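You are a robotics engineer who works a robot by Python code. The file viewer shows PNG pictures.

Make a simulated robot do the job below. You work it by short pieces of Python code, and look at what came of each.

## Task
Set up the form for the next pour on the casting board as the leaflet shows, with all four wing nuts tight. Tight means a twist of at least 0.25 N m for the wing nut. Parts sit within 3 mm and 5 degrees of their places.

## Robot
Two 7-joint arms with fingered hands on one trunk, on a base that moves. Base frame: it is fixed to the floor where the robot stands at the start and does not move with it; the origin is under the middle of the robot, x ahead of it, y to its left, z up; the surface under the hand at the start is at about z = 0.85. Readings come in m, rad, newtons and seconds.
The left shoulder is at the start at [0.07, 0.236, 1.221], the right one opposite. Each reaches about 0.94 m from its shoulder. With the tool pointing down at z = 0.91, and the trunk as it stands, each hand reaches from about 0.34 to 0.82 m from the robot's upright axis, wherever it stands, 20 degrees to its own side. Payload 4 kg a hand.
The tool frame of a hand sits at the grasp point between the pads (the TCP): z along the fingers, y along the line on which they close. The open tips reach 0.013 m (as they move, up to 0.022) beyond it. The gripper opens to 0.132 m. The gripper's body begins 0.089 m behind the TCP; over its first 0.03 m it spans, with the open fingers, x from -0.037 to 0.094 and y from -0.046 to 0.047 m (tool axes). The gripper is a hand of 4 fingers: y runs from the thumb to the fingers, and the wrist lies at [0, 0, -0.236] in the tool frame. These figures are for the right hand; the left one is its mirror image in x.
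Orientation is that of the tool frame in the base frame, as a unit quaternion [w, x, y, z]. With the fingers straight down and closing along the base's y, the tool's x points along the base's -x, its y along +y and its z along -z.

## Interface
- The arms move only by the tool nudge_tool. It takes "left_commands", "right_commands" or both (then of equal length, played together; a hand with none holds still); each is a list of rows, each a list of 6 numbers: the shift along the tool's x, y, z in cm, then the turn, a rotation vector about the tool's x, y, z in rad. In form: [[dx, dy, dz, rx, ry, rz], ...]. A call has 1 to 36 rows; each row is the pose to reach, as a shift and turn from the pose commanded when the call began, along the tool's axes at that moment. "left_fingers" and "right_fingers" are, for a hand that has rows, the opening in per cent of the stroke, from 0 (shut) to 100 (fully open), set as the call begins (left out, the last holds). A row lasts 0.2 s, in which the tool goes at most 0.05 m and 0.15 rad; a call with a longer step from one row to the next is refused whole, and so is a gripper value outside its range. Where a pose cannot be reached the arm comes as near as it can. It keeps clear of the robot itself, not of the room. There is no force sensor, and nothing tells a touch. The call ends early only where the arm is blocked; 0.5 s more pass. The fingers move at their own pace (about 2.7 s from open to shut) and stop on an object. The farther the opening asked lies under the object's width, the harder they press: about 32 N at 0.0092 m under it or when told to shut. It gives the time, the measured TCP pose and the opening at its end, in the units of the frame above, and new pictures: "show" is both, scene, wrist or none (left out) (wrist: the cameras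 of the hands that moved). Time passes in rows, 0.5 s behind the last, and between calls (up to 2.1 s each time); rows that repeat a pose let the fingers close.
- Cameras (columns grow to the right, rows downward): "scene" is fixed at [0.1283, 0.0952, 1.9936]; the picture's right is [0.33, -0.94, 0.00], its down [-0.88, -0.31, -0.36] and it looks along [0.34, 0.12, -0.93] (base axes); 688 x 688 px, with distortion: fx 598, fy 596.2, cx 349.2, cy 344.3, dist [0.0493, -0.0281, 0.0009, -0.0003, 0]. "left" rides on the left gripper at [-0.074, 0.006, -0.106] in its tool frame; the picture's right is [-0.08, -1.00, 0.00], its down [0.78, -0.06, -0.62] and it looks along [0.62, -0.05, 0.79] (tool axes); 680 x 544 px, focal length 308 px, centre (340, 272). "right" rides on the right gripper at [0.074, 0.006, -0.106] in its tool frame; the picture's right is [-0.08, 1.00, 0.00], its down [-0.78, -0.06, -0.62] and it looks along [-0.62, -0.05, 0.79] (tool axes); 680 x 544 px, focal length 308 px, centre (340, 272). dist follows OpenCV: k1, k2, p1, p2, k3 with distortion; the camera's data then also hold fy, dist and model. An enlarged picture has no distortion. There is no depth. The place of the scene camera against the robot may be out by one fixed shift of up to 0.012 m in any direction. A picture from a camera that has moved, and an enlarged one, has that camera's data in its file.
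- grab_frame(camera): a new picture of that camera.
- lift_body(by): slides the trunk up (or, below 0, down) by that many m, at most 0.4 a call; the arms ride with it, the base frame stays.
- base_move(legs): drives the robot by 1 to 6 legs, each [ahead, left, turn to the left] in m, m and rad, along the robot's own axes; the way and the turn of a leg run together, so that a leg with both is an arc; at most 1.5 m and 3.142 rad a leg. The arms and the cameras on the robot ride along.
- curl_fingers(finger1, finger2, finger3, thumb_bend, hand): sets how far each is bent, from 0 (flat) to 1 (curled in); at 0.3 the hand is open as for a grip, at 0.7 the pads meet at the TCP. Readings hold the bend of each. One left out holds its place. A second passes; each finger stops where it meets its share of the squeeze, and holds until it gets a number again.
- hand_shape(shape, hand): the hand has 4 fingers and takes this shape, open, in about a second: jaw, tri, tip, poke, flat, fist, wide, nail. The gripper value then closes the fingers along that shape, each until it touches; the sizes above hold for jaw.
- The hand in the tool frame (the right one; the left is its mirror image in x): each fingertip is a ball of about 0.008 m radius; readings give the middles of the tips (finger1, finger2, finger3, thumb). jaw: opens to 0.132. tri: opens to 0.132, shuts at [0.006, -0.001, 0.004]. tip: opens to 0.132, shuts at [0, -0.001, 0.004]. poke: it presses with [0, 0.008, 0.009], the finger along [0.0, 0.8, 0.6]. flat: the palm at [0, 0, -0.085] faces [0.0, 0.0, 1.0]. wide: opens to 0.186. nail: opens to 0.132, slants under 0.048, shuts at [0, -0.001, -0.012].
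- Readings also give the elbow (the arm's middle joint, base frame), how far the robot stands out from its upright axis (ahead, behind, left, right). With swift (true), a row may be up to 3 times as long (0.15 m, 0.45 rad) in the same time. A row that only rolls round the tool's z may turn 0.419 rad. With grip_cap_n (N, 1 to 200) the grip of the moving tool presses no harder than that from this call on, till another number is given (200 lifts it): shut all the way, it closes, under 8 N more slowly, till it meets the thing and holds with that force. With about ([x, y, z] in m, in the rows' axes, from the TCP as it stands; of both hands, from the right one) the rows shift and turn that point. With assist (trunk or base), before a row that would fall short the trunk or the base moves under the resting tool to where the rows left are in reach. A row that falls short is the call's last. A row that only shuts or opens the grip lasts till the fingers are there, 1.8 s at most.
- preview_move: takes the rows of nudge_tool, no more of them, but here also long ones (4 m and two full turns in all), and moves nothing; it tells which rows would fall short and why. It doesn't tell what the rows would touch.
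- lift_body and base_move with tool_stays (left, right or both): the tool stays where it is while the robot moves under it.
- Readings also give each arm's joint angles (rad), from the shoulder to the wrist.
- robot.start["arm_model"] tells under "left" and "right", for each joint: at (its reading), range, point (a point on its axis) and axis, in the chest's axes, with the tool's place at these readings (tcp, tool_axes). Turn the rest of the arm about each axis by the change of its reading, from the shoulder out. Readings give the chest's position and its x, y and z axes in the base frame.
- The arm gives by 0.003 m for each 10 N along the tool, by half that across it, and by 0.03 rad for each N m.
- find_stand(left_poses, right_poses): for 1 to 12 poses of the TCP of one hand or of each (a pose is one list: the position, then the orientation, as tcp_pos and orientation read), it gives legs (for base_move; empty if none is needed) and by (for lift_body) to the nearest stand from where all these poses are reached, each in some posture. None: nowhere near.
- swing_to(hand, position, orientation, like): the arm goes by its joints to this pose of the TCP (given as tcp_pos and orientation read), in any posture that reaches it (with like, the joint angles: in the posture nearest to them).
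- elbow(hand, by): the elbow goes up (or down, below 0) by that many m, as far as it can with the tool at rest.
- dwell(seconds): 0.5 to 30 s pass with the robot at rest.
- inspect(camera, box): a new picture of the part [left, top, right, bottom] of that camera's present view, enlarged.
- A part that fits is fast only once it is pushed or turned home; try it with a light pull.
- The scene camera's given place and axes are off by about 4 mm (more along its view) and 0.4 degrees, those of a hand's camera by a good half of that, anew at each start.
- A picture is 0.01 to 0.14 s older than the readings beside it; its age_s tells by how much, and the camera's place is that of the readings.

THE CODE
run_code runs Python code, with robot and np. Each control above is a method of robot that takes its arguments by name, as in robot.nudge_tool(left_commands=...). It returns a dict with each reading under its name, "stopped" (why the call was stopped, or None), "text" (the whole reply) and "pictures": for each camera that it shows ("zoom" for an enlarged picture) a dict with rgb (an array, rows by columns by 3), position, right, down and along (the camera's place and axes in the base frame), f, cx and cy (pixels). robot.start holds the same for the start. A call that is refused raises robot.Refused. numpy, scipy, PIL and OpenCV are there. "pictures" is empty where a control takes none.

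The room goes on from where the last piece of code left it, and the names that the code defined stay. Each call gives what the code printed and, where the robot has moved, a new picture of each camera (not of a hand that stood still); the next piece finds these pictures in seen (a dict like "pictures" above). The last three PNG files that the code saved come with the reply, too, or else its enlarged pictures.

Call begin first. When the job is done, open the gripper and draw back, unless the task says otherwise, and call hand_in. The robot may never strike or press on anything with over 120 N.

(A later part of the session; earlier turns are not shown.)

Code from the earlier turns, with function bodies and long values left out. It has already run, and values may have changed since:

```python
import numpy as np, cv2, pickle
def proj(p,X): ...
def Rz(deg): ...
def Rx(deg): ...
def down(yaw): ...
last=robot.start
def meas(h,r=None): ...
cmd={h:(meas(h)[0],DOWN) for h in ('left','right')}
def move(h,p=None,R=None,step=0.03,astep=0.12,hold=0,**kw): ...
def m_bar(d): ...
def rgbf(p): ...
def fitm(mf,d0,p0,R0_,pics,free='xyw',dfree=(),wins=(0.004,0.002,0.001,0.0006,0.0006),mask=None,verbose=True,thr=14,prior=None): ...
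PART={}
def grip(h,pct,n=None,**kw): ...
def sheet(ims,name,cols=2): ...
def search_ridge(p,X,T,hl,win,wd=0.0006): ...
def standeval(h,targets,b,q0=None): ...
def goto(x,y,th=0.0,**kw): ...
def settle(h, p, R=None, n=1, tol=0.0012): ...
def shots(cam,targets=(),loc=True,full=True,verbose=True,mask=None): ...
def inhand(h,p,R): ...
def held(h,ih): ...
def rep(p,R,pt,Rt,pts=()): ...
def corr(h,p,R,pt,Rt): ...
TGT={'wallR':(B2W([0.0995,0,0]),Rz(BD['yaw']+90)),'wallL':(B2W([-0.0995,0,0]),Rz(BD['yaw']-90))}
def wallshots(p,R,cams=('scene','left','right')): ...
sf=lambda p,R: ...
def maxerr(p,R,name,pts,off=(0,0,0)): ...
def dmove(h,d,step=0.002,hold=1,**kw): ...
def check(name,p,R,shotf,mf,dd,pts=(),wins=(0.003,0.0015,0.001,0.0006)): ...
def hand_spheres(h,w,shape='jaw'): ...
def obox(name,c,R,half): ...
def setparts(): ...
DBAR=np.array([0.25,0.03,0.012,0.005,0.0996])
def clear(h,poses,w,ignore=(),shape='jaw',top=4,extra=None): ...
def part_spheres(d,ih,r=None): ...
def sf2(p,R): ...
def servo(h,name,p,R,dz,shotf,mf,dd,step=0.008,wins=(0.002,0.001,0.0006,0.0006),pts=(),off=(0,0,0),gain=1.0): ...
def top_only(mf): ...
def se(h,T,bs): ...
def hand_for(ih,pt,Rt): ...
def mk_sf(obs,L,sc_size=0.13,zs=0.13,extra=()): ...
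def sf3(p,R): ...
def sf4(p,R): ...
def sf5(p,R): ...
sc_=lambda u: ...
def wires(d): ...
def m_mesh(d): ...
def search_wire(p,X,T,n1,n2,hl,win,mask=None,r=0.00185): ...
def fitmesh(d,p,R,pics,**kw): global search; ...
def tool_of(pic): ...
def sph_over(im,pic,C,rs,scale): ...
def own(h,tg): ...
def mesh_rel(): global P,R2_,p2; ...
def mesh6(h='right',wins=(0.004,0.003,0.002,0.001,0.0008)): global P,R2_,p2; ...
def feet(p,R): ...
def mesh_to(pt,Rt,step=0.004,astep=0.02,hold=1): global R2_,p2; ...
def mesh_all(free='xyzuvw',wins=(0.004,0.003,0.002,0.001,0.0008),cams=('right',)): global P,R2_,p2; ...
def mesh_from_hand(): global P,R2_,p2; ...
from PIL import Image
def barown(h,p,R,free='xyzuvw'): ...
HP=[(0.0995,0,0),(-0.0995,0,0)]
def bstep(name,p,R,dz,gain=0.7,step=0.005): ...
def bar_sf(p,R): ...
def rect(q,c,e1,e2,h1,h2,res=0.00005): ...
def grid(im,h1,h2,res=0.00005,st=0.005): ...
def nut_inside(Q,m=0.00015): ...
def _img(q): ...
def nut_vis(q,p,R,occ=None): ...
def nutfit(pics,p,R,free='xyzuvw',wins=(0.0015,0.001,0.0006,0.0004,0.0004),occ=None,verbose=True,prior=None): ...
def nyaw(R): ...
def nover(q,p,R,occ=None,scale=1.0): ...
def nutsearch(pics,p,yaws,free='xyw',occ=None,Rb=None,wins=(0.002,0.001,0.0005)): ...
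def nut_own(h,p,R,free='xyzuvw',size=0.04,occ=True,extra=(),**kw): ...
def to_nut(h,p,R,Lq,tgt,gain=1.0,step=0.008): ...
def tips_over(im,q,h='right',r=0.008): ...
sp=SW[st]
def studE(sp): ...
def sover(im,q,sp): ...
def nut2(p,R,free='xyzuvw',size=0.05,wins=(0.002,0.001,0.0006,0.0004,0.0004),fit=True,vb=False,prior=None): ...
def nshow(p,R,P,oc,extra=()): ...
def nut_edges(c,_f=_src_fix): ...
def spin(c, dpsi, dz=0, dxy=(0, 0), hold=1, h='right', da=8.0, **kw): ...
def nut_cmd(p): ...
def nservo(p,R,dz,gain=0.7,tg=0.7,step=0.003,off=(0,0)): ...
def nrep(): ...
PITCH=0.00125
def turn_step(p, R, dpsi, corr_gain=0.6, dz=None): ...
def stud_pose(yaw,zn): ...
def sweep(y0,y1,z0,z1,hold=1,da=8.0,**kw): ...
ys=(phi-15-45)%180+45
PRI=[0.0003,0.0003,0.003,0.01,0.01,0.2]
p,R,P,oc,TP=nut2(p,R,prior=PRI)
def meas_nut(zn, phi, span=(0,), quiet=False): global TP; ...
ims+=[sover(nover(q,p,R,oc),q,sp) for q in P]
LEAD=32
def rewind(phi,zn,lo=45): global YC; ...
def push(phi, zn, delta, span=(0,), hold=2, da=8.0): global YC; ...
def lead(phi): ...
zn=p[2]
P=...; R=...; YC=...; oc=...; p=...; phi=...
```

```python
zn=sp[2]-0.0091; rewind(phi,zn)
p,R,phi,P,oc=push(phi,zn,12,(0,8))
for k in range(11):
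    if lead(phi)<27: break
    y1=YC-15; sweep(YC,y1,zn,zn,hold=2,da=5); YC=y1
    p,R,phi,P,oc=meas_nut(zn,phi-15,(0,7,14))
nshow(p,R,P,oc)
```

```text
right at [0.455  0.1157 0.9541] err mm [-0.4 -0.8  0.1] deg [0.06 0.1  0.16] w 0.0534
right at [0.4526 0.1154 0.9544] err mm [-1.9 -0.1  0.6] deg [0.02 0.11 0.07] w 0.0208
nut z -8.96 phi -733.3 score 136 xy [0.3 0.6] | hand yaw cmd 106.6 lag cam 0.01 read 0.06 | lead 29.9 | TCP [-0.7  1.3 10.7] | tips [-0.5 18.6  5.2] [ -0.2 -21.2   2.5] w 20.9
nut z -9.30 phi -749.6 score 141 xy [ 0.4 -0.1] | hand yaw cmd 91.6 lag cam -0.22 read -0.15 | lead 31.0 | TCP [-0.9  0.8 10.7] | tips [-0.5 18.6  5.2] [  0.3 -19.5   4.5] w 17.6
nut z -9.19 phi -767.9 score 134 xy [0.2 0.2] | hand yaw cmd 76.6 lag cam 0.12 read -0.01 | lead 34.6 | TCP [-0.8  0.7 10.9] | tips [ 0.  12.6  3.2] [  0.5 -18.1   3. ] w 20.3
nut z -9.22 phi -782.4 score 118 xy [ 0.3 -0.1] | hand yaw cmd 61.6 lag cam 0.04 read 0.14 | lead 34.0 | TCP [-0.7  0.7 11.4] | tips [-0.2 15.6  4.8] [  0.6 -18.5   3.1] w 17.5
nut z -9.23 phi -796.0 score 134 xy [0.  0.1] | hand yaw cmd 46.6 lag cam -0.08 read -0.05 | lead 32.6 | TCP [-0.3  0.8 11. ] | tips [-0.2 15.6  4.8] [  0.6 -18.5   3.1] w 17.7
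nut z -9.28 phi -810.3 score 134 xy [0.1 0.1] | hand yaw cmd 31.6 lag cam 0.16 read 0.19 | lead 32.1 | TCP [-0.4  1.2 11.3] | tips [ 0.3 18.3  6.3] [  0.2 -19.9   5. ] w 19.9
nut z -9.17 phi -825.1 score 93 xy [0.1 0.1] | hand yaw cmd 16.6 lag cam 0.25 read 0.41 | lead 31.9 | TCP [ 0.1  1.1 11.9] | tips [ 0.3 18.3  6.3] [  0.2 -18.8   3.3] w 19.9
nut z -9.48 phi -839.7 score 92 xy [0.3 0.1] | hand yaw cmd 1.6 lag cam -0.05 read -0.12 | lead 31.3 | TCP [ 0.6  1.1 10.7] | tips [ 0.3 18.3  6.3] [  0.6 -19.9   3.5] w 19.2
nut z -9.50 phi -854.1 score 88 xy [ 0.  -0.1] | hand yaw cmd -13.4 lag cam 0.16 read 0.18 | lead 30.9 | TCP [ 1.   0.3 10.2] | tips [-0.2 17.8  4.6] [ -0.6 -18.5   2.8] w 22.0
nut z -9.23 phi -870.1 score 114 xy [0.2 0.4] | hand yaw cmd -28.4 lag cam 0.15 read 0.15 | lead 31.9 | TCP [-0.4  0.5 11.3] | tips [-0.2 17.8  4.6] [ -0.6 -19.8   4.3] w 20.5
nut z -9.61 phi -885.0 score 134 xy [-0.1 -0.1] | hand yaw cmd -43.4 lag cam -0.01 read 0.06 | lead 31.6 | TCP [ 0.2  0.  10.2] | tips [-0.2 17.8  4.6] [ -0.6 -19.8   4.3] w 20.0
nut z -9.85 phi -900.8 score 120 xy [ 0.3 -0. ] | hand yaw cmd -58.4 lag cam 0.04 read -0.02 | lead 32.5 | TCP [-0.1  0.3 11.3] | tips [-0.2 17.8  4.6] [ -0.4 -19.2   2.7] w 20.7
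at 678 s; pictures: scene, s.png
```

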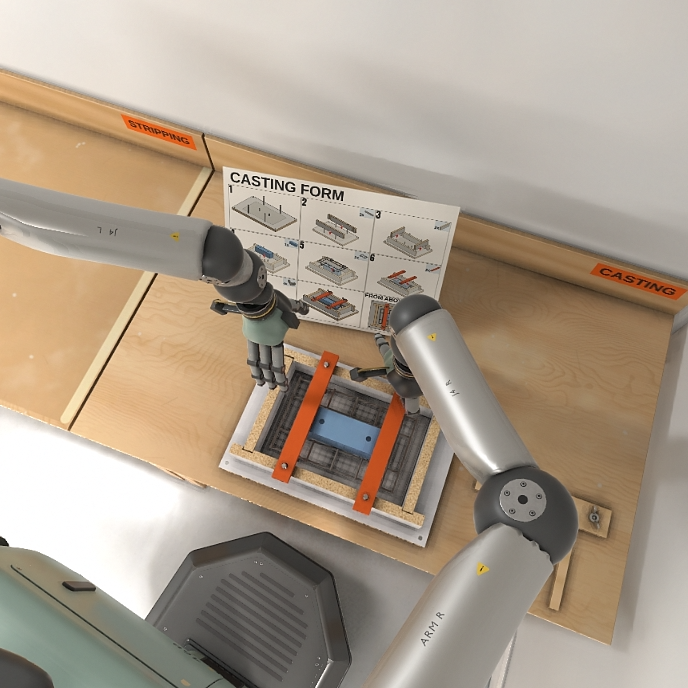

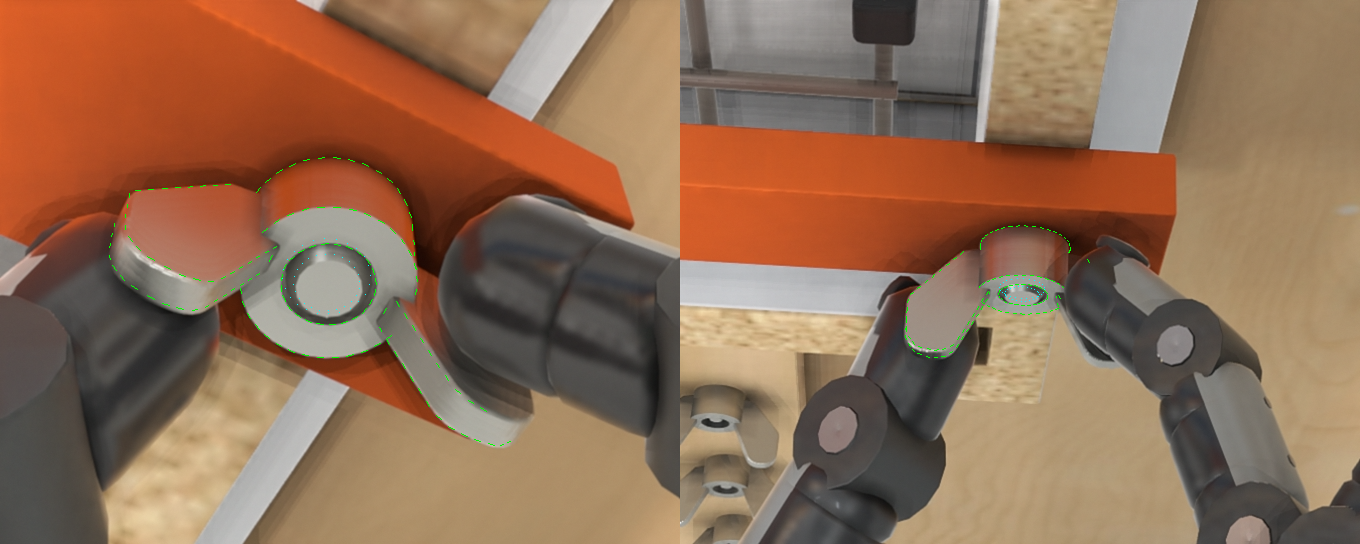

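```python
zn=sp[2]-0.0097; rewind(phi,zn)
p,R,phi,P,oc=push(phi,zn,12,(0,8))
for k in range(11):
    if lead(phi)<27: break
    y1=YC-15; sweep(YC,y1,zn,zn,hold=2,da=5); YC=y1
    p,R,phi,P,oc=meas_nut(zn,phi-15,(0,7,14))
nshow(p,R,P,oc)
```

```text
right at [0.4549 0.1167 0.9538] err mm [-0.5  0.2 -0. ] deg [ 0.14 -0.21 -0.02] w 0.0548
right at [0.4544 0.1143 0.952 ] err mm [-0.1 -1.2 -1.2] deg [ 0.13  0.09 -0.18] w 0.0193
nut z -9.69 phi -910.8 score 132 xy [0.2 0.4] | hand yaw cmd 109.2 lag cam 0.15 read 0.18 | lead 30.1 | TCP [-0.5  1.  10.4] | tips [-0.1 18.3  5.9] [  0.1 -20.3   2.5] w 20.9
nut z -9.71 phi -929.7 score 121 xy [0.3 0.4] | hand yaw cmd 94.2 lag cam 0.04 read -0.07 | lead 33.9 | TCP [-1.4  1.4  9.9] | tips [ 0.8 16.4  5.2] [ -0.7 -18.1   3. ] w 18.9
nut z -9.81 phi -942.8 score 146 xy [0.3 0.3] | hand yaw cmd 79.2 lag cam 0.25 read 0.25 | lead 32.3 | TCP [-1.1  1.6 10.3] | tips [ 0.8 16.4  5.2] [  0.1 -18.8   3.1] w 19.0
nut z -9.92 phi -958.5 score 129 xy [0.2 0.1] | hand yaw cmd 64.2 lag cam -0.08 read 0.07 | lead 32.6 | TCP [-0.7  1.2 10.6] | tips [ 0.8 16.4  5.2] [  0.1 -18.8   3.1] w 19.0
nut z -9.70 phi -973.3 score 143 xy [ 0.1 -0.2] | hand yaw cmd 49.2 lag cam -0.09 read -0.17 | lead 32.5 | TCP [-0.5  1.4 10.5] | tips [ 0.8 16.4  5.2] [  0.1 -18.8   3.1] w 19.0
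nut z -10.08 phi -988.5 score 139 xy [0.1 0. ] | hand yaw cmd 34.2 lag cam 0.03 read -0.01 | lead 32.8 | TCP [-0.5  2.   9.9] | tips [-0.2 17.8  4.9] [ -0.9 -19.3   3.1] w 20.6
nut z -9.92 phi -1004.9 score 92 xy [0.1 0.1] | hand yaw cmd 19.2 lag cam -0.07 read -0.09 | lead 34.0 | TCP [-0.3  1.5 10.5] | tips [-0.2 17.8  4.9] [ -0.9 -19.3   3.1] w 20.3
nut z -9.87 phi -1018.9 score 88 xy [-0.1  0.1] | hand yaw cmd 4.2 lag cam 0.11 read 0.04 | lead 33.2 | TCP [-0.   1.  10.5] | tips [-0.2 17.8  4.9] [  0.4 -18.8   3.9] w 18.9
nut z -9.80 phi -1033.1 score 86 xy [-0.   0.1] | hand yaw cmd -10.8 lag cam 0.01 read 0.02 | lead 32.3 | TCP [ 0.4  1.2 10.5] | tips [-0.2 17.8  4.9] [ -0.1 -20.4   3.3] w 20.6
nut z -10.17 phi -1047.9 score 125 xy [ 0.1 -0. ] | hand yaw cmd -25.8 lag cam 0.14 read 0.15 | lead 32.3 | TCP [ 0.8  0.5 10.1] | tips [-0.2 17.8  4.9] [ -0.1 -19.3   4.1] w 19.0
nut z -10.32 phi -1064.1 score 126 xy [-0.  -0.1] | hand yaw cmd -40.8 lag cam 0.09 read 0.20 | lead 33.4 | TCP [0.4 0.7 9.6] | tips [-0.2 17.8  4.9] [  0.2 -19.    3.3] w 20.3
nut z -10.62 phi -1080.0 score 131 xy [ 0.2 -0.3] | hand yaw cmd -55.8 lag cam 0.13 read 0.16 | lead 34.3 | TCP [ 0.1  0.6 10.2] | tips [-0.2 17.8  4.9] [  0.1 -19.8   3.6] w 19.5
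at 704 s; pictures: scene, s.png
```

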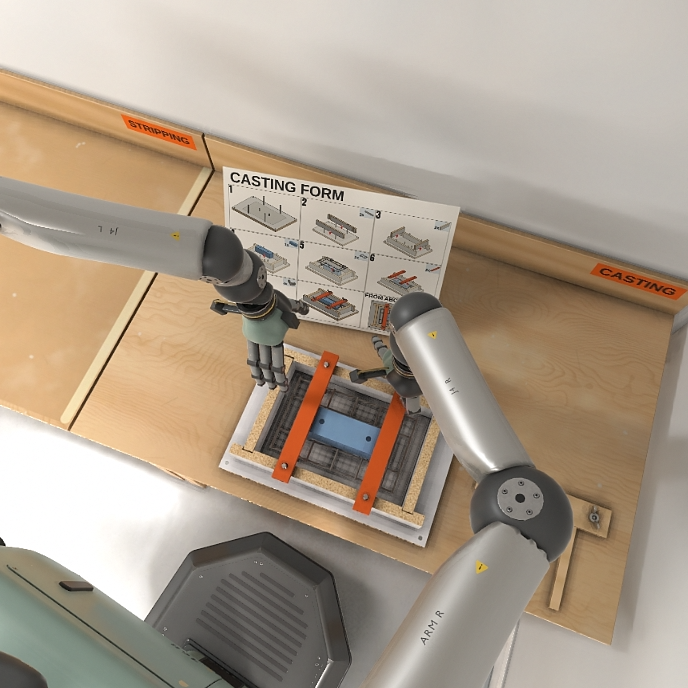

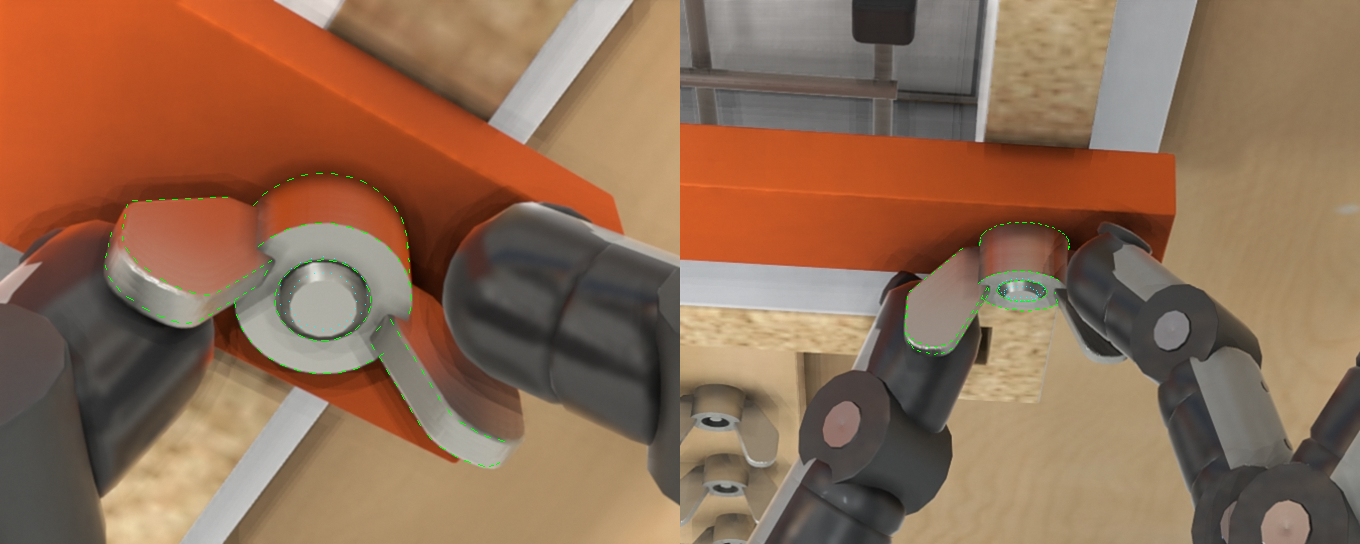

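```python
grip('right',41,4)
sweep(YC,90,zn,zn,hold=1); YC=90
move('left',[0.43,0.33,0.98],Rx(-42)*down(90),hold=2)
Ll=shots('left',[(sp+[0,0,-0.005],0.03)])
q=Ll[1]
p,R,phi,P,oc=meas_nut(sp[2]-0.0103,phi)
r=fitm(m_bar,DBAR,PART['barR'][1],PART['barR'][2],P+[Ll[0],q],free='xyzuvw',wins=(0.001,0.0006,0.0006)); rep(r[1],r[2],*TGT['barR'],HP)
im=Image.fromarray(q['rgb']).resize((1360,1088),Image.BICUBIC)
sheet([im,sover(nover(q,p,R,oc),q,sp)],'s.png',cols=1)
```

```text
right at [0.4542 0.1169 0.952 ] err mm [-1.2  0.3 -1.2] deg [-0.2   0.11  0.16] w 0.0543
left at [0.43   0.3308 0.9783] err mm [ 0.   0.8 -1.7] deg [ 0.16 -0.26  0.01] w 0.1315
loc left [-0.41 -0.01 -0.08] [-0.024  0.007  0.036] inl 71 114 sd [0.19 0.32 0.21]
nut z -10.36 phi -1079.1 score 162 xy [0.1 0.6] | hand yaw cmd 90.0 lag cam 0.07 read 0.16 | lead 179.2 | TCP [-0.9  2.  10.8] | tips [ 0.6 35.2  4.6] [  0.2 -36.5   3.8] w 54.3
fit p [0.3563 0.1183 0.9216] eul [ 0.54  0.17 -1.23] d  inl [(10, 15), (23, 26), (24, 58), (23, 26)] sd [0.05 0.39 0.12 0.26 0.13 0.45]
off mm [0.02 0.59 0.66] deg [ 0.54  0.17 -0.15] [array([0.02, 0.34, 0.36]), array([0.02, 0.85, 0.96])]
at 712 s; pictures: scene, right, left
```

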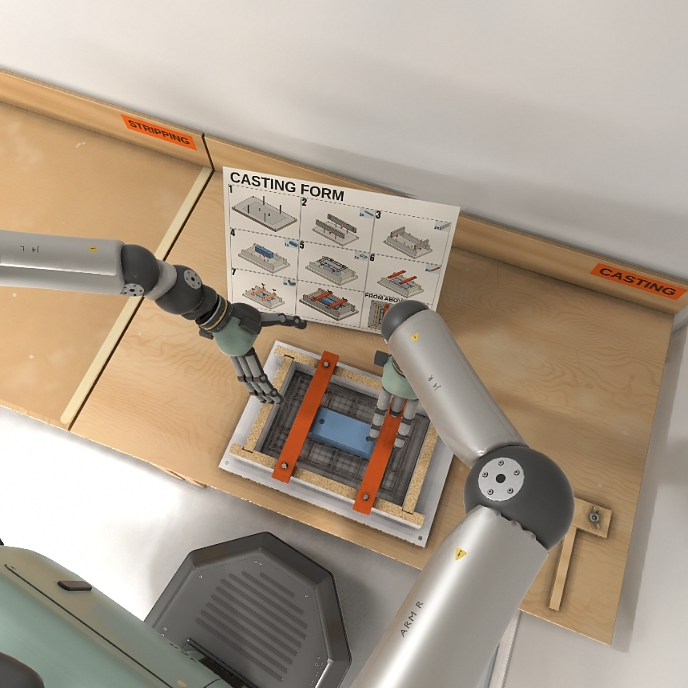

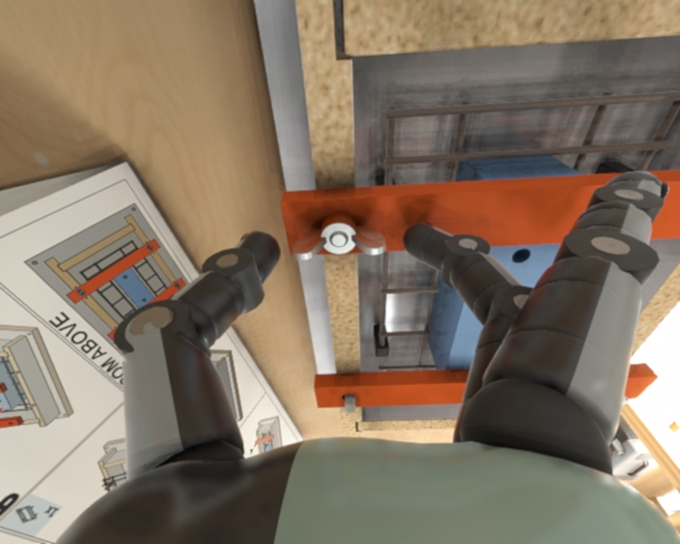

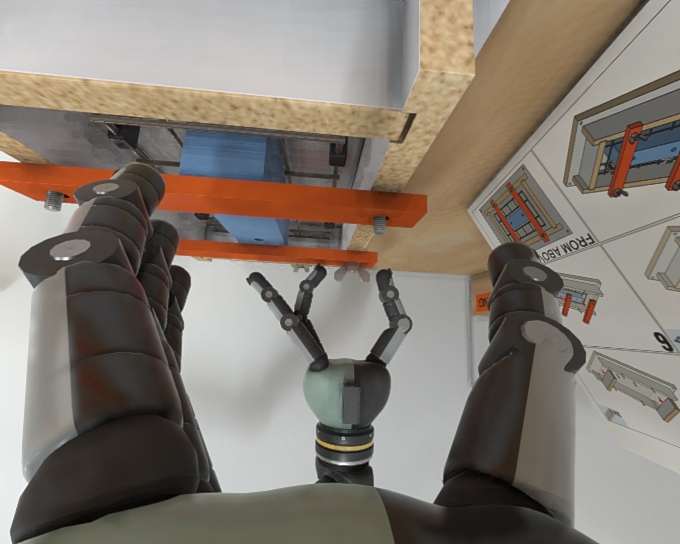

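```python
uv=proj(q,sp+[0,0,-0.005])[0]; print(uv)
box=(int(uv[0]-170),int(uv[1]-110),int(uv[0]+170),int(uv[1]+130))
a=Image.fromarray(q['rgb']).crop(box).resize((1360,960),Image.BICUBIC).rotate(180); a.save('g1.png')
b=sover(nover(q,p,R,oc),q,sp).crop(box).resize((1360,960),Image.BICUBIC).rotate(180); b.save('g2.png')
sover(nover(P[0],p,R,oc),P[0],sp).save('g3.png')
```

```text
[341.4054 276.3537]
at 712 s; pictures: g1.png, g2.png, g3.png
```

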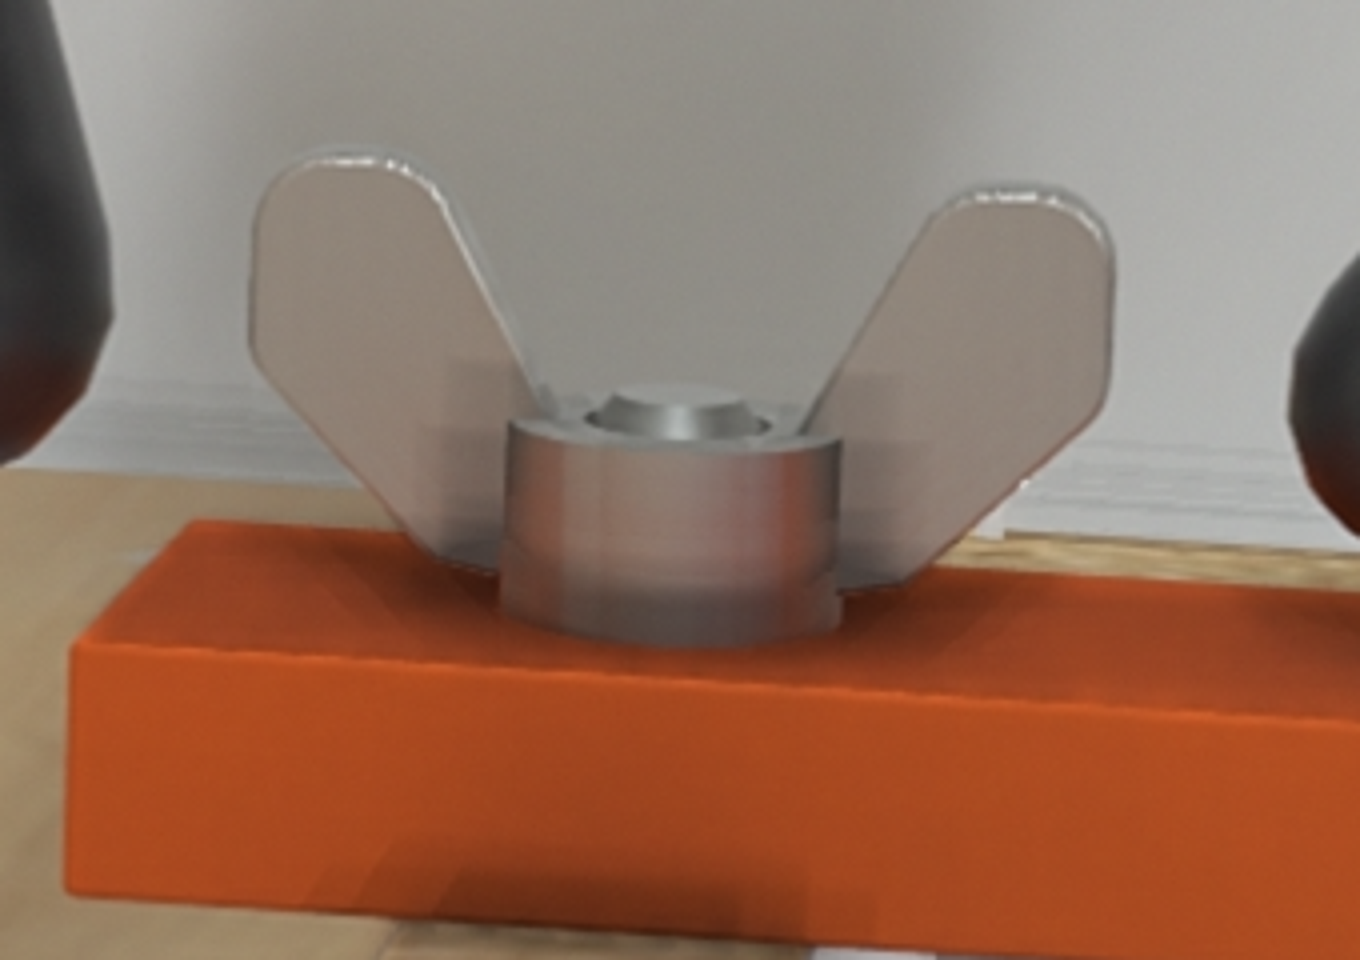

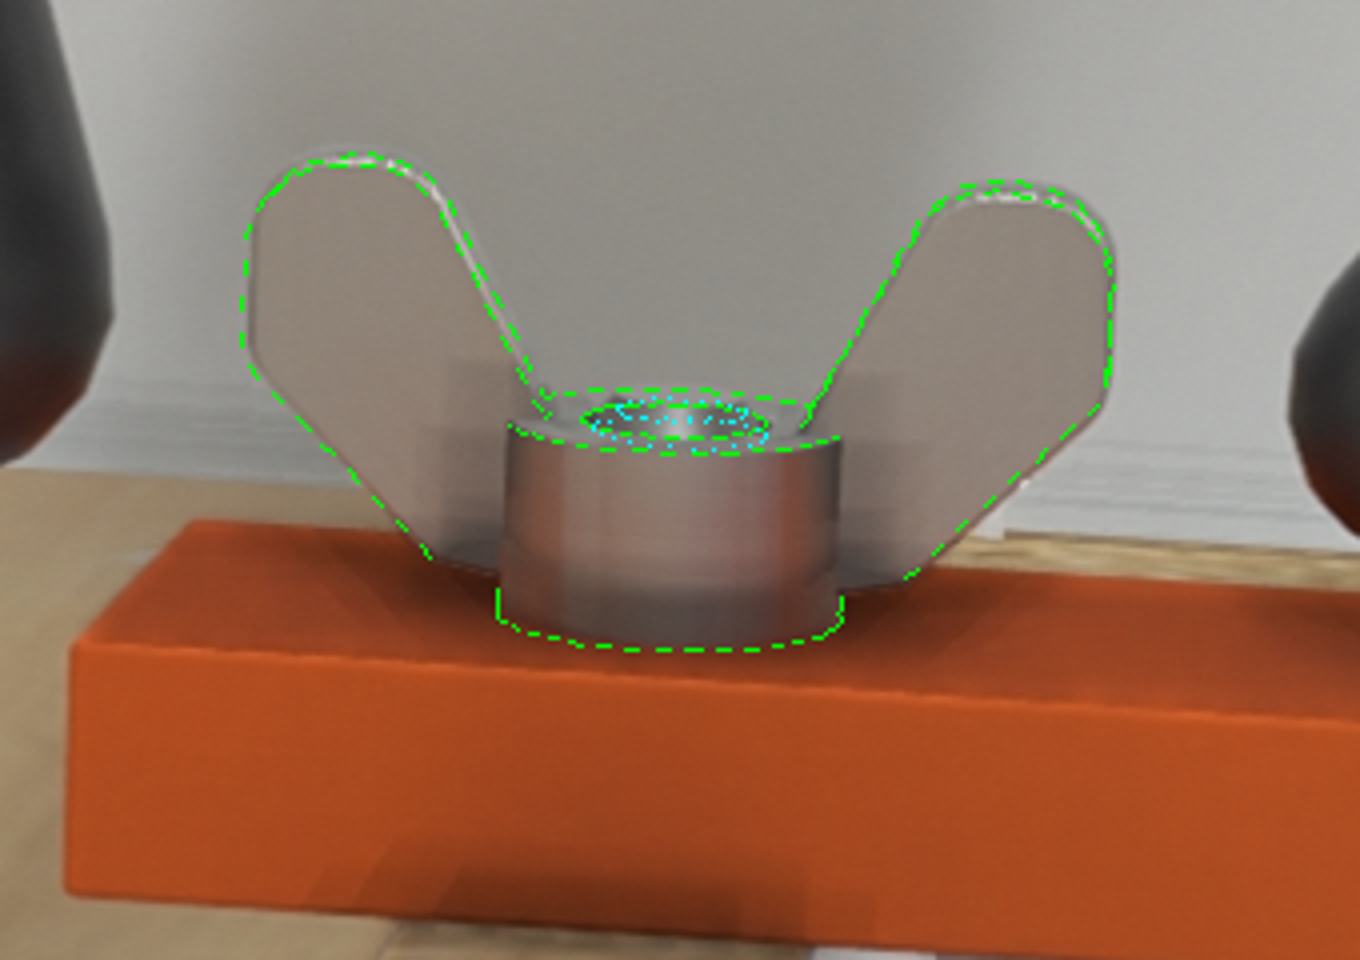

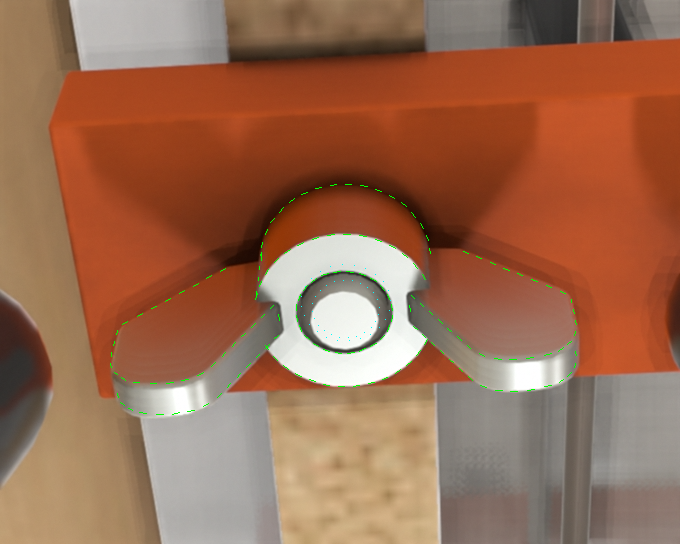

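```python
zn=sp[2]-0.0103; 
ys=(phi-20-45)%180+45; sweep(YC,ys,zn,zn,hold=1); YC=ys; grip('right',15,4)
p,R,phi,P,oc=push(phi,zn,10,(0,8))
def lag(): return (nyaw(TP[1])-nyaw(cmd['right'][1])+180)%360-180
for k in range(14):
    if lead(phi)<26 or lag()>0.7: break
    y1=YC-10; sweep(YC,y1,zn,zn,hold=2,da=5); YC=y1
    p,R,phi,P,oc=meas_nut(zn,phi-10,(0,7))
nshow(p,R,P,oc)
```

```text
right at [0.4546 0.1146 0.9524] err mm [ 0.  -0.9 -0.2] deg [0.15 0.21 0.11] w 0.0196
nut z -10.47 phi -1086.0 score 126 xy [0.3 0.4] | hand yaw cmd 112.9 lag cam -0.11 read -0.15 | lead 28.8 | TCP [-0.6  0.8  9.9] | tips [-0.2 18.4  5. ] [ -0.2 -20.3   2.5] w 20.6
nut z -10.35 phi -1095.7 score 129 xy [0.2 0.7] | hand yaw cmd 102.9 lag cam 0.05 read 0.02 | lead 28.7 | TCP [-0.8  1.6  9.9] | tips [-0.2 18.4  5. ] [  0.1 -19.6   4.1] w 20.7
nut z -10.39 phi -1106.2 score 138 xy [0.3 0.5] | hand yaw cmd 92.9 lag cam 0.06 read 0.11 | lead 29.1 | TCP [-0.7  1.5 10.2] | tips [-0.2 18.4  5. ] [  0.1 -19.6   4.1] w 19.2
nut z -10.60 phi -1116.3 score 144 xy [0.2 0.3] | hand yaw cmd 82.9 lag cam 0.25 read 0.37 | lead 29.4 | TCP [-0.8  1.5  9.7] | tips [-0.2 18.4  5. ] [  0.1 -19.6   4.1] w 19.4
nut z -10.49 phi -1125.8 score 145 xy [0.2 0.1] | hand yaw cmd 72.9 lag cam 0.09 read 0.11 | lead 28.7 | TCP [-0.7  1.5 10.1] | tips [-0.2 18.4  5. ] [  0.1 -19.6   4.1] w 19.4
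nut z -10.50 phi -1135.5 score 133 xy [ 0.1 -0.1] | hand yaw cmd 62.9 lag cam -0.05 read 0.04 | lead 28.4 | TCP [-1.   1.7  9.3] | tips [-0.2 18.4  5. ] [ -0.7 -19.5   4.3] w 21.7
nut z -10.40 phi -1151.5 score 123 xy [ 0.1 -0.1] | hand yaw cmd 52.9 lag cam 0.02 read 0.08 | lead 34.4 | TCP [-0.9  1.9 10.2] | tips [ 0.5 15.2  5.2] [ -0.1 -18.9   3.5] w 17.2
nut z -10.41 phi -1157.2 score 131 xy [ 0. -0.] | hand yaw cmd 42.9 lag cam 0.39 read 0.39 | lead 30.5 | TCP [-0.2  1.9 10. ] | tips [ 0.5 16.6  5.2] [ -0.5 -19.4   3.3] w 19.5
nut z -10.67 phi -1166.4 score 111 xy [ 0.1 -0.1] | hand yaw cmd 32.9 lag cam 0.20 read 0.35 | lead 29.5 | TCP [-0.   1.9 10.1] | tips [-0.5 17.1  4.9] [ -0.2 -19.1   3.8] w 19.5
nut z -10.67 phi -1175.5 score 98 xy [0.1 0. ] | hand yaw cmd 22.9 lag cam 0.24 read 0.29 | lead 28.7 | TCP [ 0.2  1.7 10.5] | tips [-0.5 17.1  4.9] [ -0.2 -19.1   3.8] w 18.7
nut z -10.65 phi -1184.7 score 82 xy [-0.   0.1] | hand yaw cmd 12.9 lag cam 0.14 read 0.20 | lead 27.7 | TCP [ 0.5  1.6 10.3] | tips [ 0.2 18.3  5. ] [ -0.2 -19.1   3.8] w 18.6
nut z -10.42 phi -1193.3 score 91 xy [0.1 0.3] | hand yaw cmd 2.9 lag cam 0.31 read 0.43 | lead 26.5 | TCP [ 0.9  1.7 10.6] | tips [ 0.2 18.3  5. ] [  0.4 -20.7   3.8] w 18.6
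nut z -10.93 phi -1203.1 score 84 xy [ 0.3 -0.1] | hand yaw cmd -7.1 lag cam 0.23 read 0.22 | lead 26.3 | TCP [ 1.3  1.1 10.3] | tips [ 0.5 18.2  5.8] [  0.4 -20.7   3.8] w 18.6
nut z -10.81 phi -1212.5 score 90 xy [-0.2 -0.4] | hand yaw cmd -17.1 lag cam 0.34 read 0.42 | lead 25.7 | TCP [1.5 0.4 9.5] | tips [ 0.5 18.2  5.8] [  0.4 -20.7   3.8] w 18.7
at 732 s; pictures: scene, right, s.png
```

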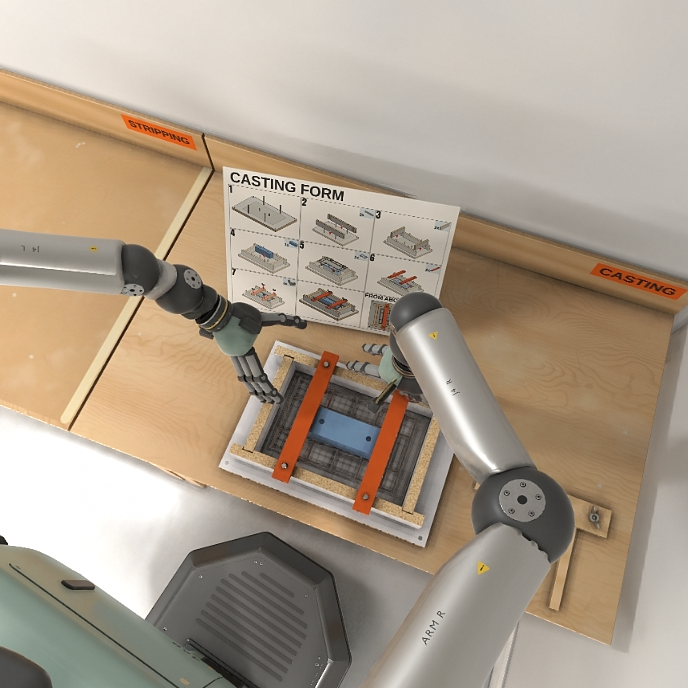

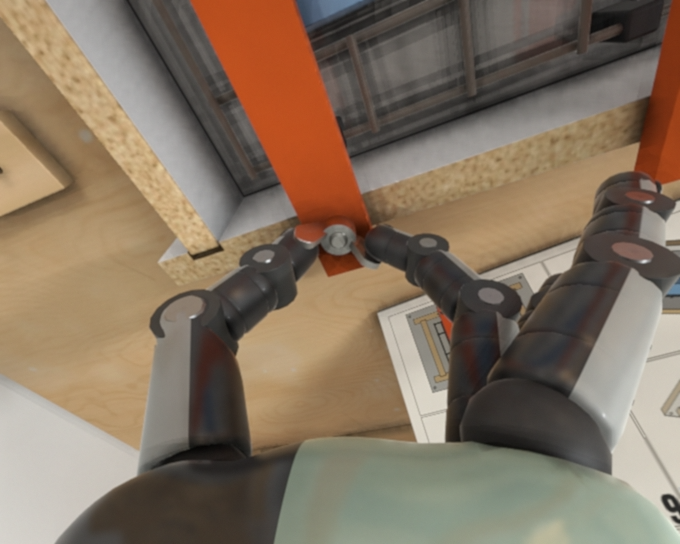

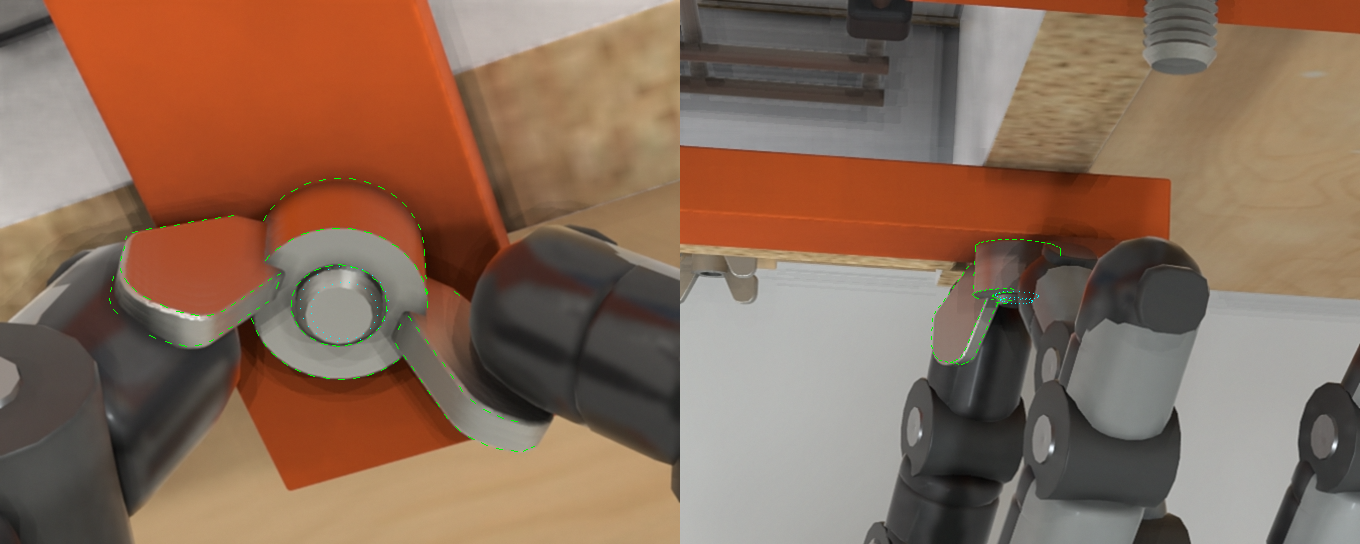

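```python
for k in range(7):
    if lead(phi)<14 or lag()>0.85: break
    y1=YC-8; sweep(YC,y1,zn,zn,hold=2,da=4); YC=y1
    p,R,phi,P,oc=meas_nut(zn,phi-7,(0,6))
print(last['right_joint angles'])
nshow(p,R,P,oc)
```

```text
nut z -10.39 phi -1220.0 score 109 xy [-0.   0.1] | hand yaw cmd -25.1 lag cam 0.64 read 0.62 | lead 25.5 | TCP [ 1.4  0.6 10.3] | tips [ 0.3 18.7  6.1] [  0.4 -20.7   3.8] w 19.0
nut z -10.39 phi -1228.5 score 109 xy [-0.1 -0.1] | hand yaw cmd -33.1 lag cam 0.27 read 0.33 | lead 25.7 | TCP [ 1.1  0.5 11.2] | tips [ 0.3 18.7  6.1] [  0.4 -20.7   3.8] w 19.0
nut z -10.77 phi -1235.6 score 111 xy [-0.2 -0.2] | hand yaw cmd -41.1 lag cam 0.47 read 0.50 | lead 24.9 | TCP [ 1.2 -0.5 10. ] | tips [ 0.3 18.7  6.1] [  0.4 -20.7   3.8] w 19.2
nut z -10.81 phi -1242.7 score 119 xy [ 0.1 -0.2] | hand yaw cmd -49.1 lag cam 0.57 read 0.59 | lead 24.2 | TCP [ 1.  -0.6 10.7] | tips [-0.5 20.3  6.1] [  0.4 -20.7   3.8] w 19.2
nut z -10.83 phi -1250.1 score 116 xy [ 0.2 -0.2] | hand yaw cmd -57.1 lag cam 0.77 read 0.80 | lead 23.7 | TCP [ 0.6 -0.8 10.3] | tips [-0.5 20.3  6.1] [  0.4 -20.7   3.8] w 19.8
nut z -10.71 phi -1258.2 score 112 xy [-0.1 -0.1] | hand yaw cmd -65.1 lag cam 0.72 read 0.68 | lead 23.8 | TCP [ 0.4 -1.  10.2] | tips [-0.5 20.3  6.1] [  0.4 -20.7   3.8] w 19.9
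nut z -10.81 phi -1265.9 score 113 xy [-0.  -0.1] | hand yaw cmd -73.1 lag cam 0.73 read 0.76 | lead 23.5 | TCP [ 0.2 -1.  10.2] | tips [ 0.  21.1  6.1] [  0.4 -20.7   3.8] w 19.7
[1.524, 0.222, -1.866, 1.196, -1.267, 0.063, 2.051]
at 738 s; pictures: scene, right, s.png
```

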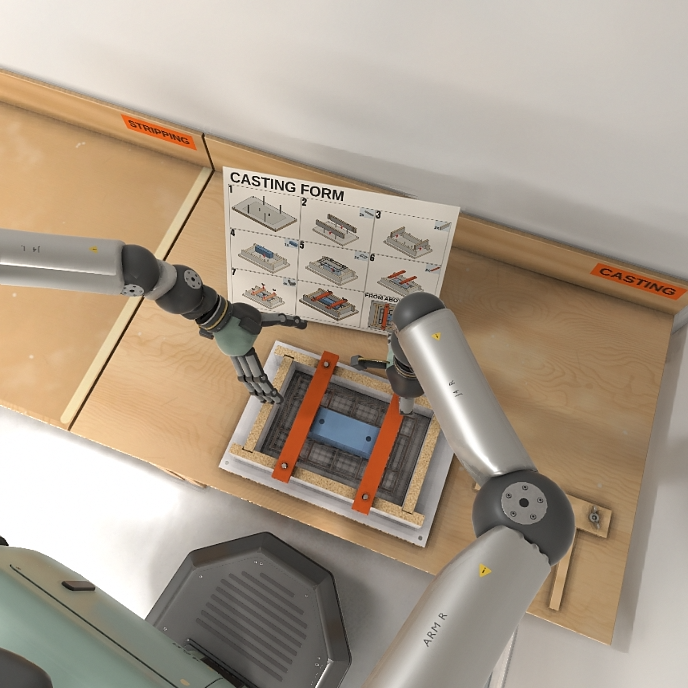

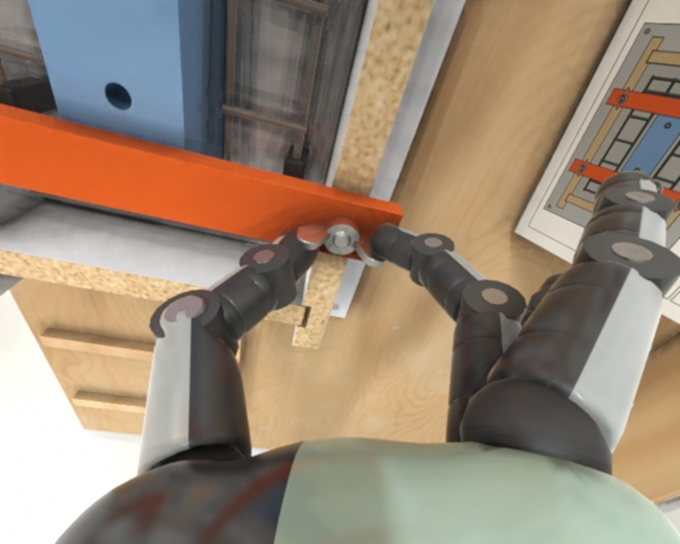

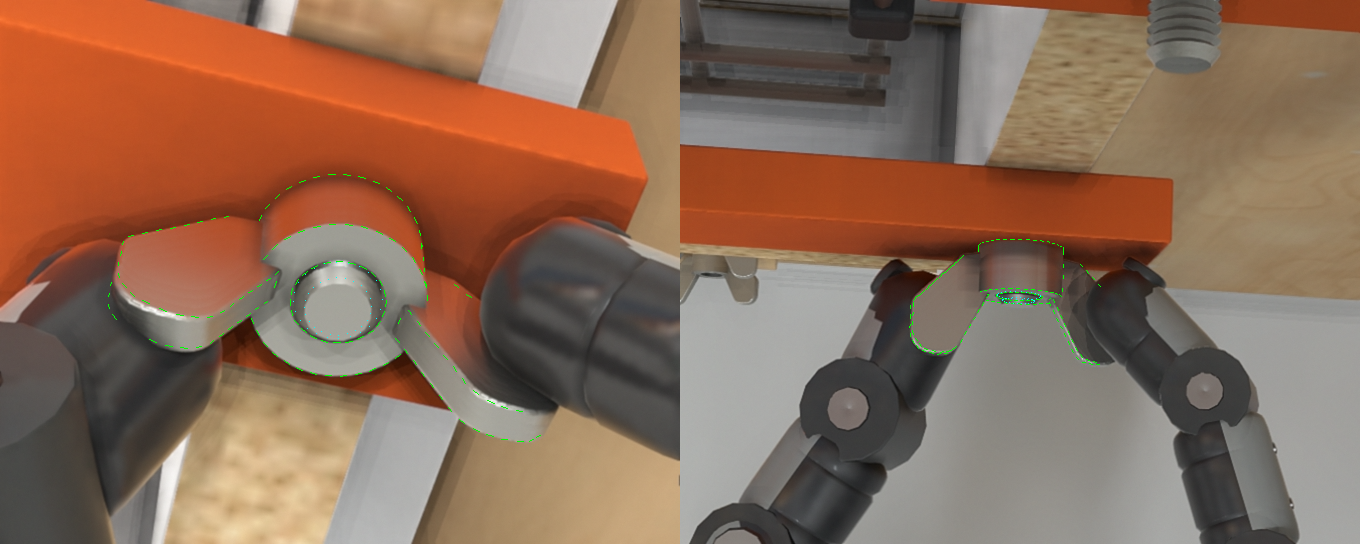

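```python
for k in range(5):
    if lead(phi)<14 or lag()>1.1: break
    y1=YC-8; sweep(YC,y1,zn,zn,hold=2,da=4); YC=y1
    p,R,phi,P,oc=meas_nut(zn,phi-7,(0,6))
print(last['right_joint angles'])
nshow(p,R,P,oc)
```

```text
nut z -10.81 phi -1271.4 score 112 xy [-0.1  0.2] | hand yaw cmd -81.1 lag cam 1.13 read 1.08 | lead 21.4 | TCP [-0.1 -0.8  9.9] | tips [ 0.  21.1  6.1] [  0.4 -20.7   3.8] w 21.2
[1.573, 0.211, -1.943, 1.216, -1.222, 0.126, 2.22]
at 739 s; pictures: scene, right, s.png
```

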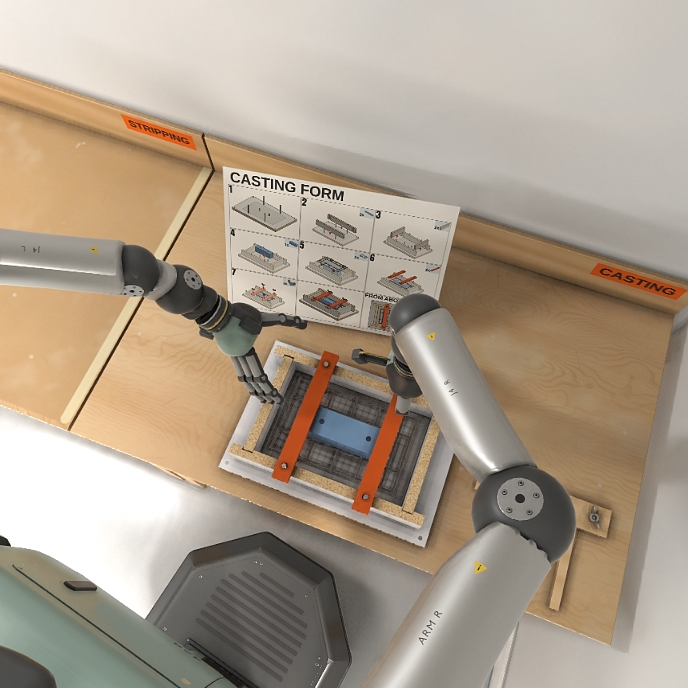

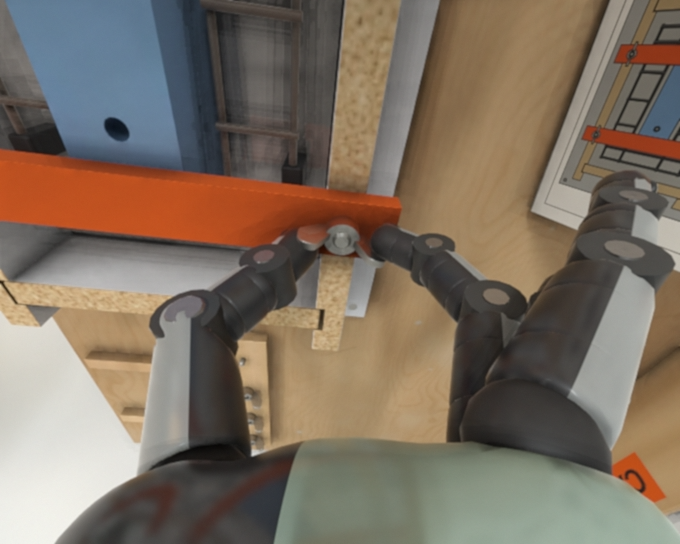

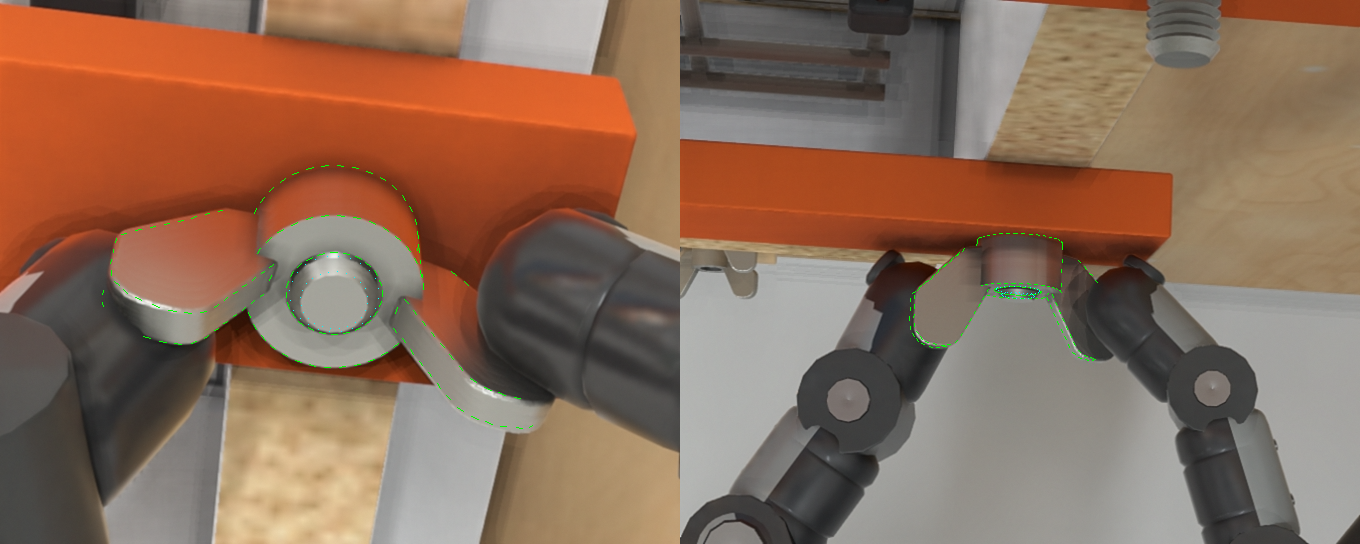

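```python
y1=YC-8; sweep(YC,y1,zn,zn,hold=2,da=4); YC=y1
p,R,phi,P,oc=meas_nut(zn,phi-8,(-3,0,4))
ims=[sover(nover(q,p,R,oc),q,sp) for q in P]
y1=YC+35; sweep(YC,y1,zn,zn,hold=1,da=5); YC=y1
y1=YC-8; sweep(YC,y1,zn,zn,hold=2,da=4); YC=y1
p,R,phi,P,oc=meas_nut(zn,phi,(-3,0,4))
ims+=[sover(nover(q,p,R,oc),q,sp) for q in P]
sheet(ims,'s.png')
```

```text
nut z -10.80 phi -1280.2 score 121 xy [-0.1 -0.2] | hand yaw cmd -89.1 lag cam 1.24 read 1.21 | lead 22.4 | TCP [-0.5 -1.2  9.6] | tips [-0.7 19.9  6.1] [  0.3 -19.1   4.4] w 21.0
nut z -10.73 phi -1279.4 score 114 xy [ 0.2 -0.1] | hand yaw cmd -62.1 lag cam 0.18 read 0.10 | lead 47.5 | TCP [ 0.3  1.4 10.2] | tips [-0.5 18.3  4.8] [ -0.3 -19.9   3.4] w 21.1
at 743 s; pictures: scene, right, s.png
```

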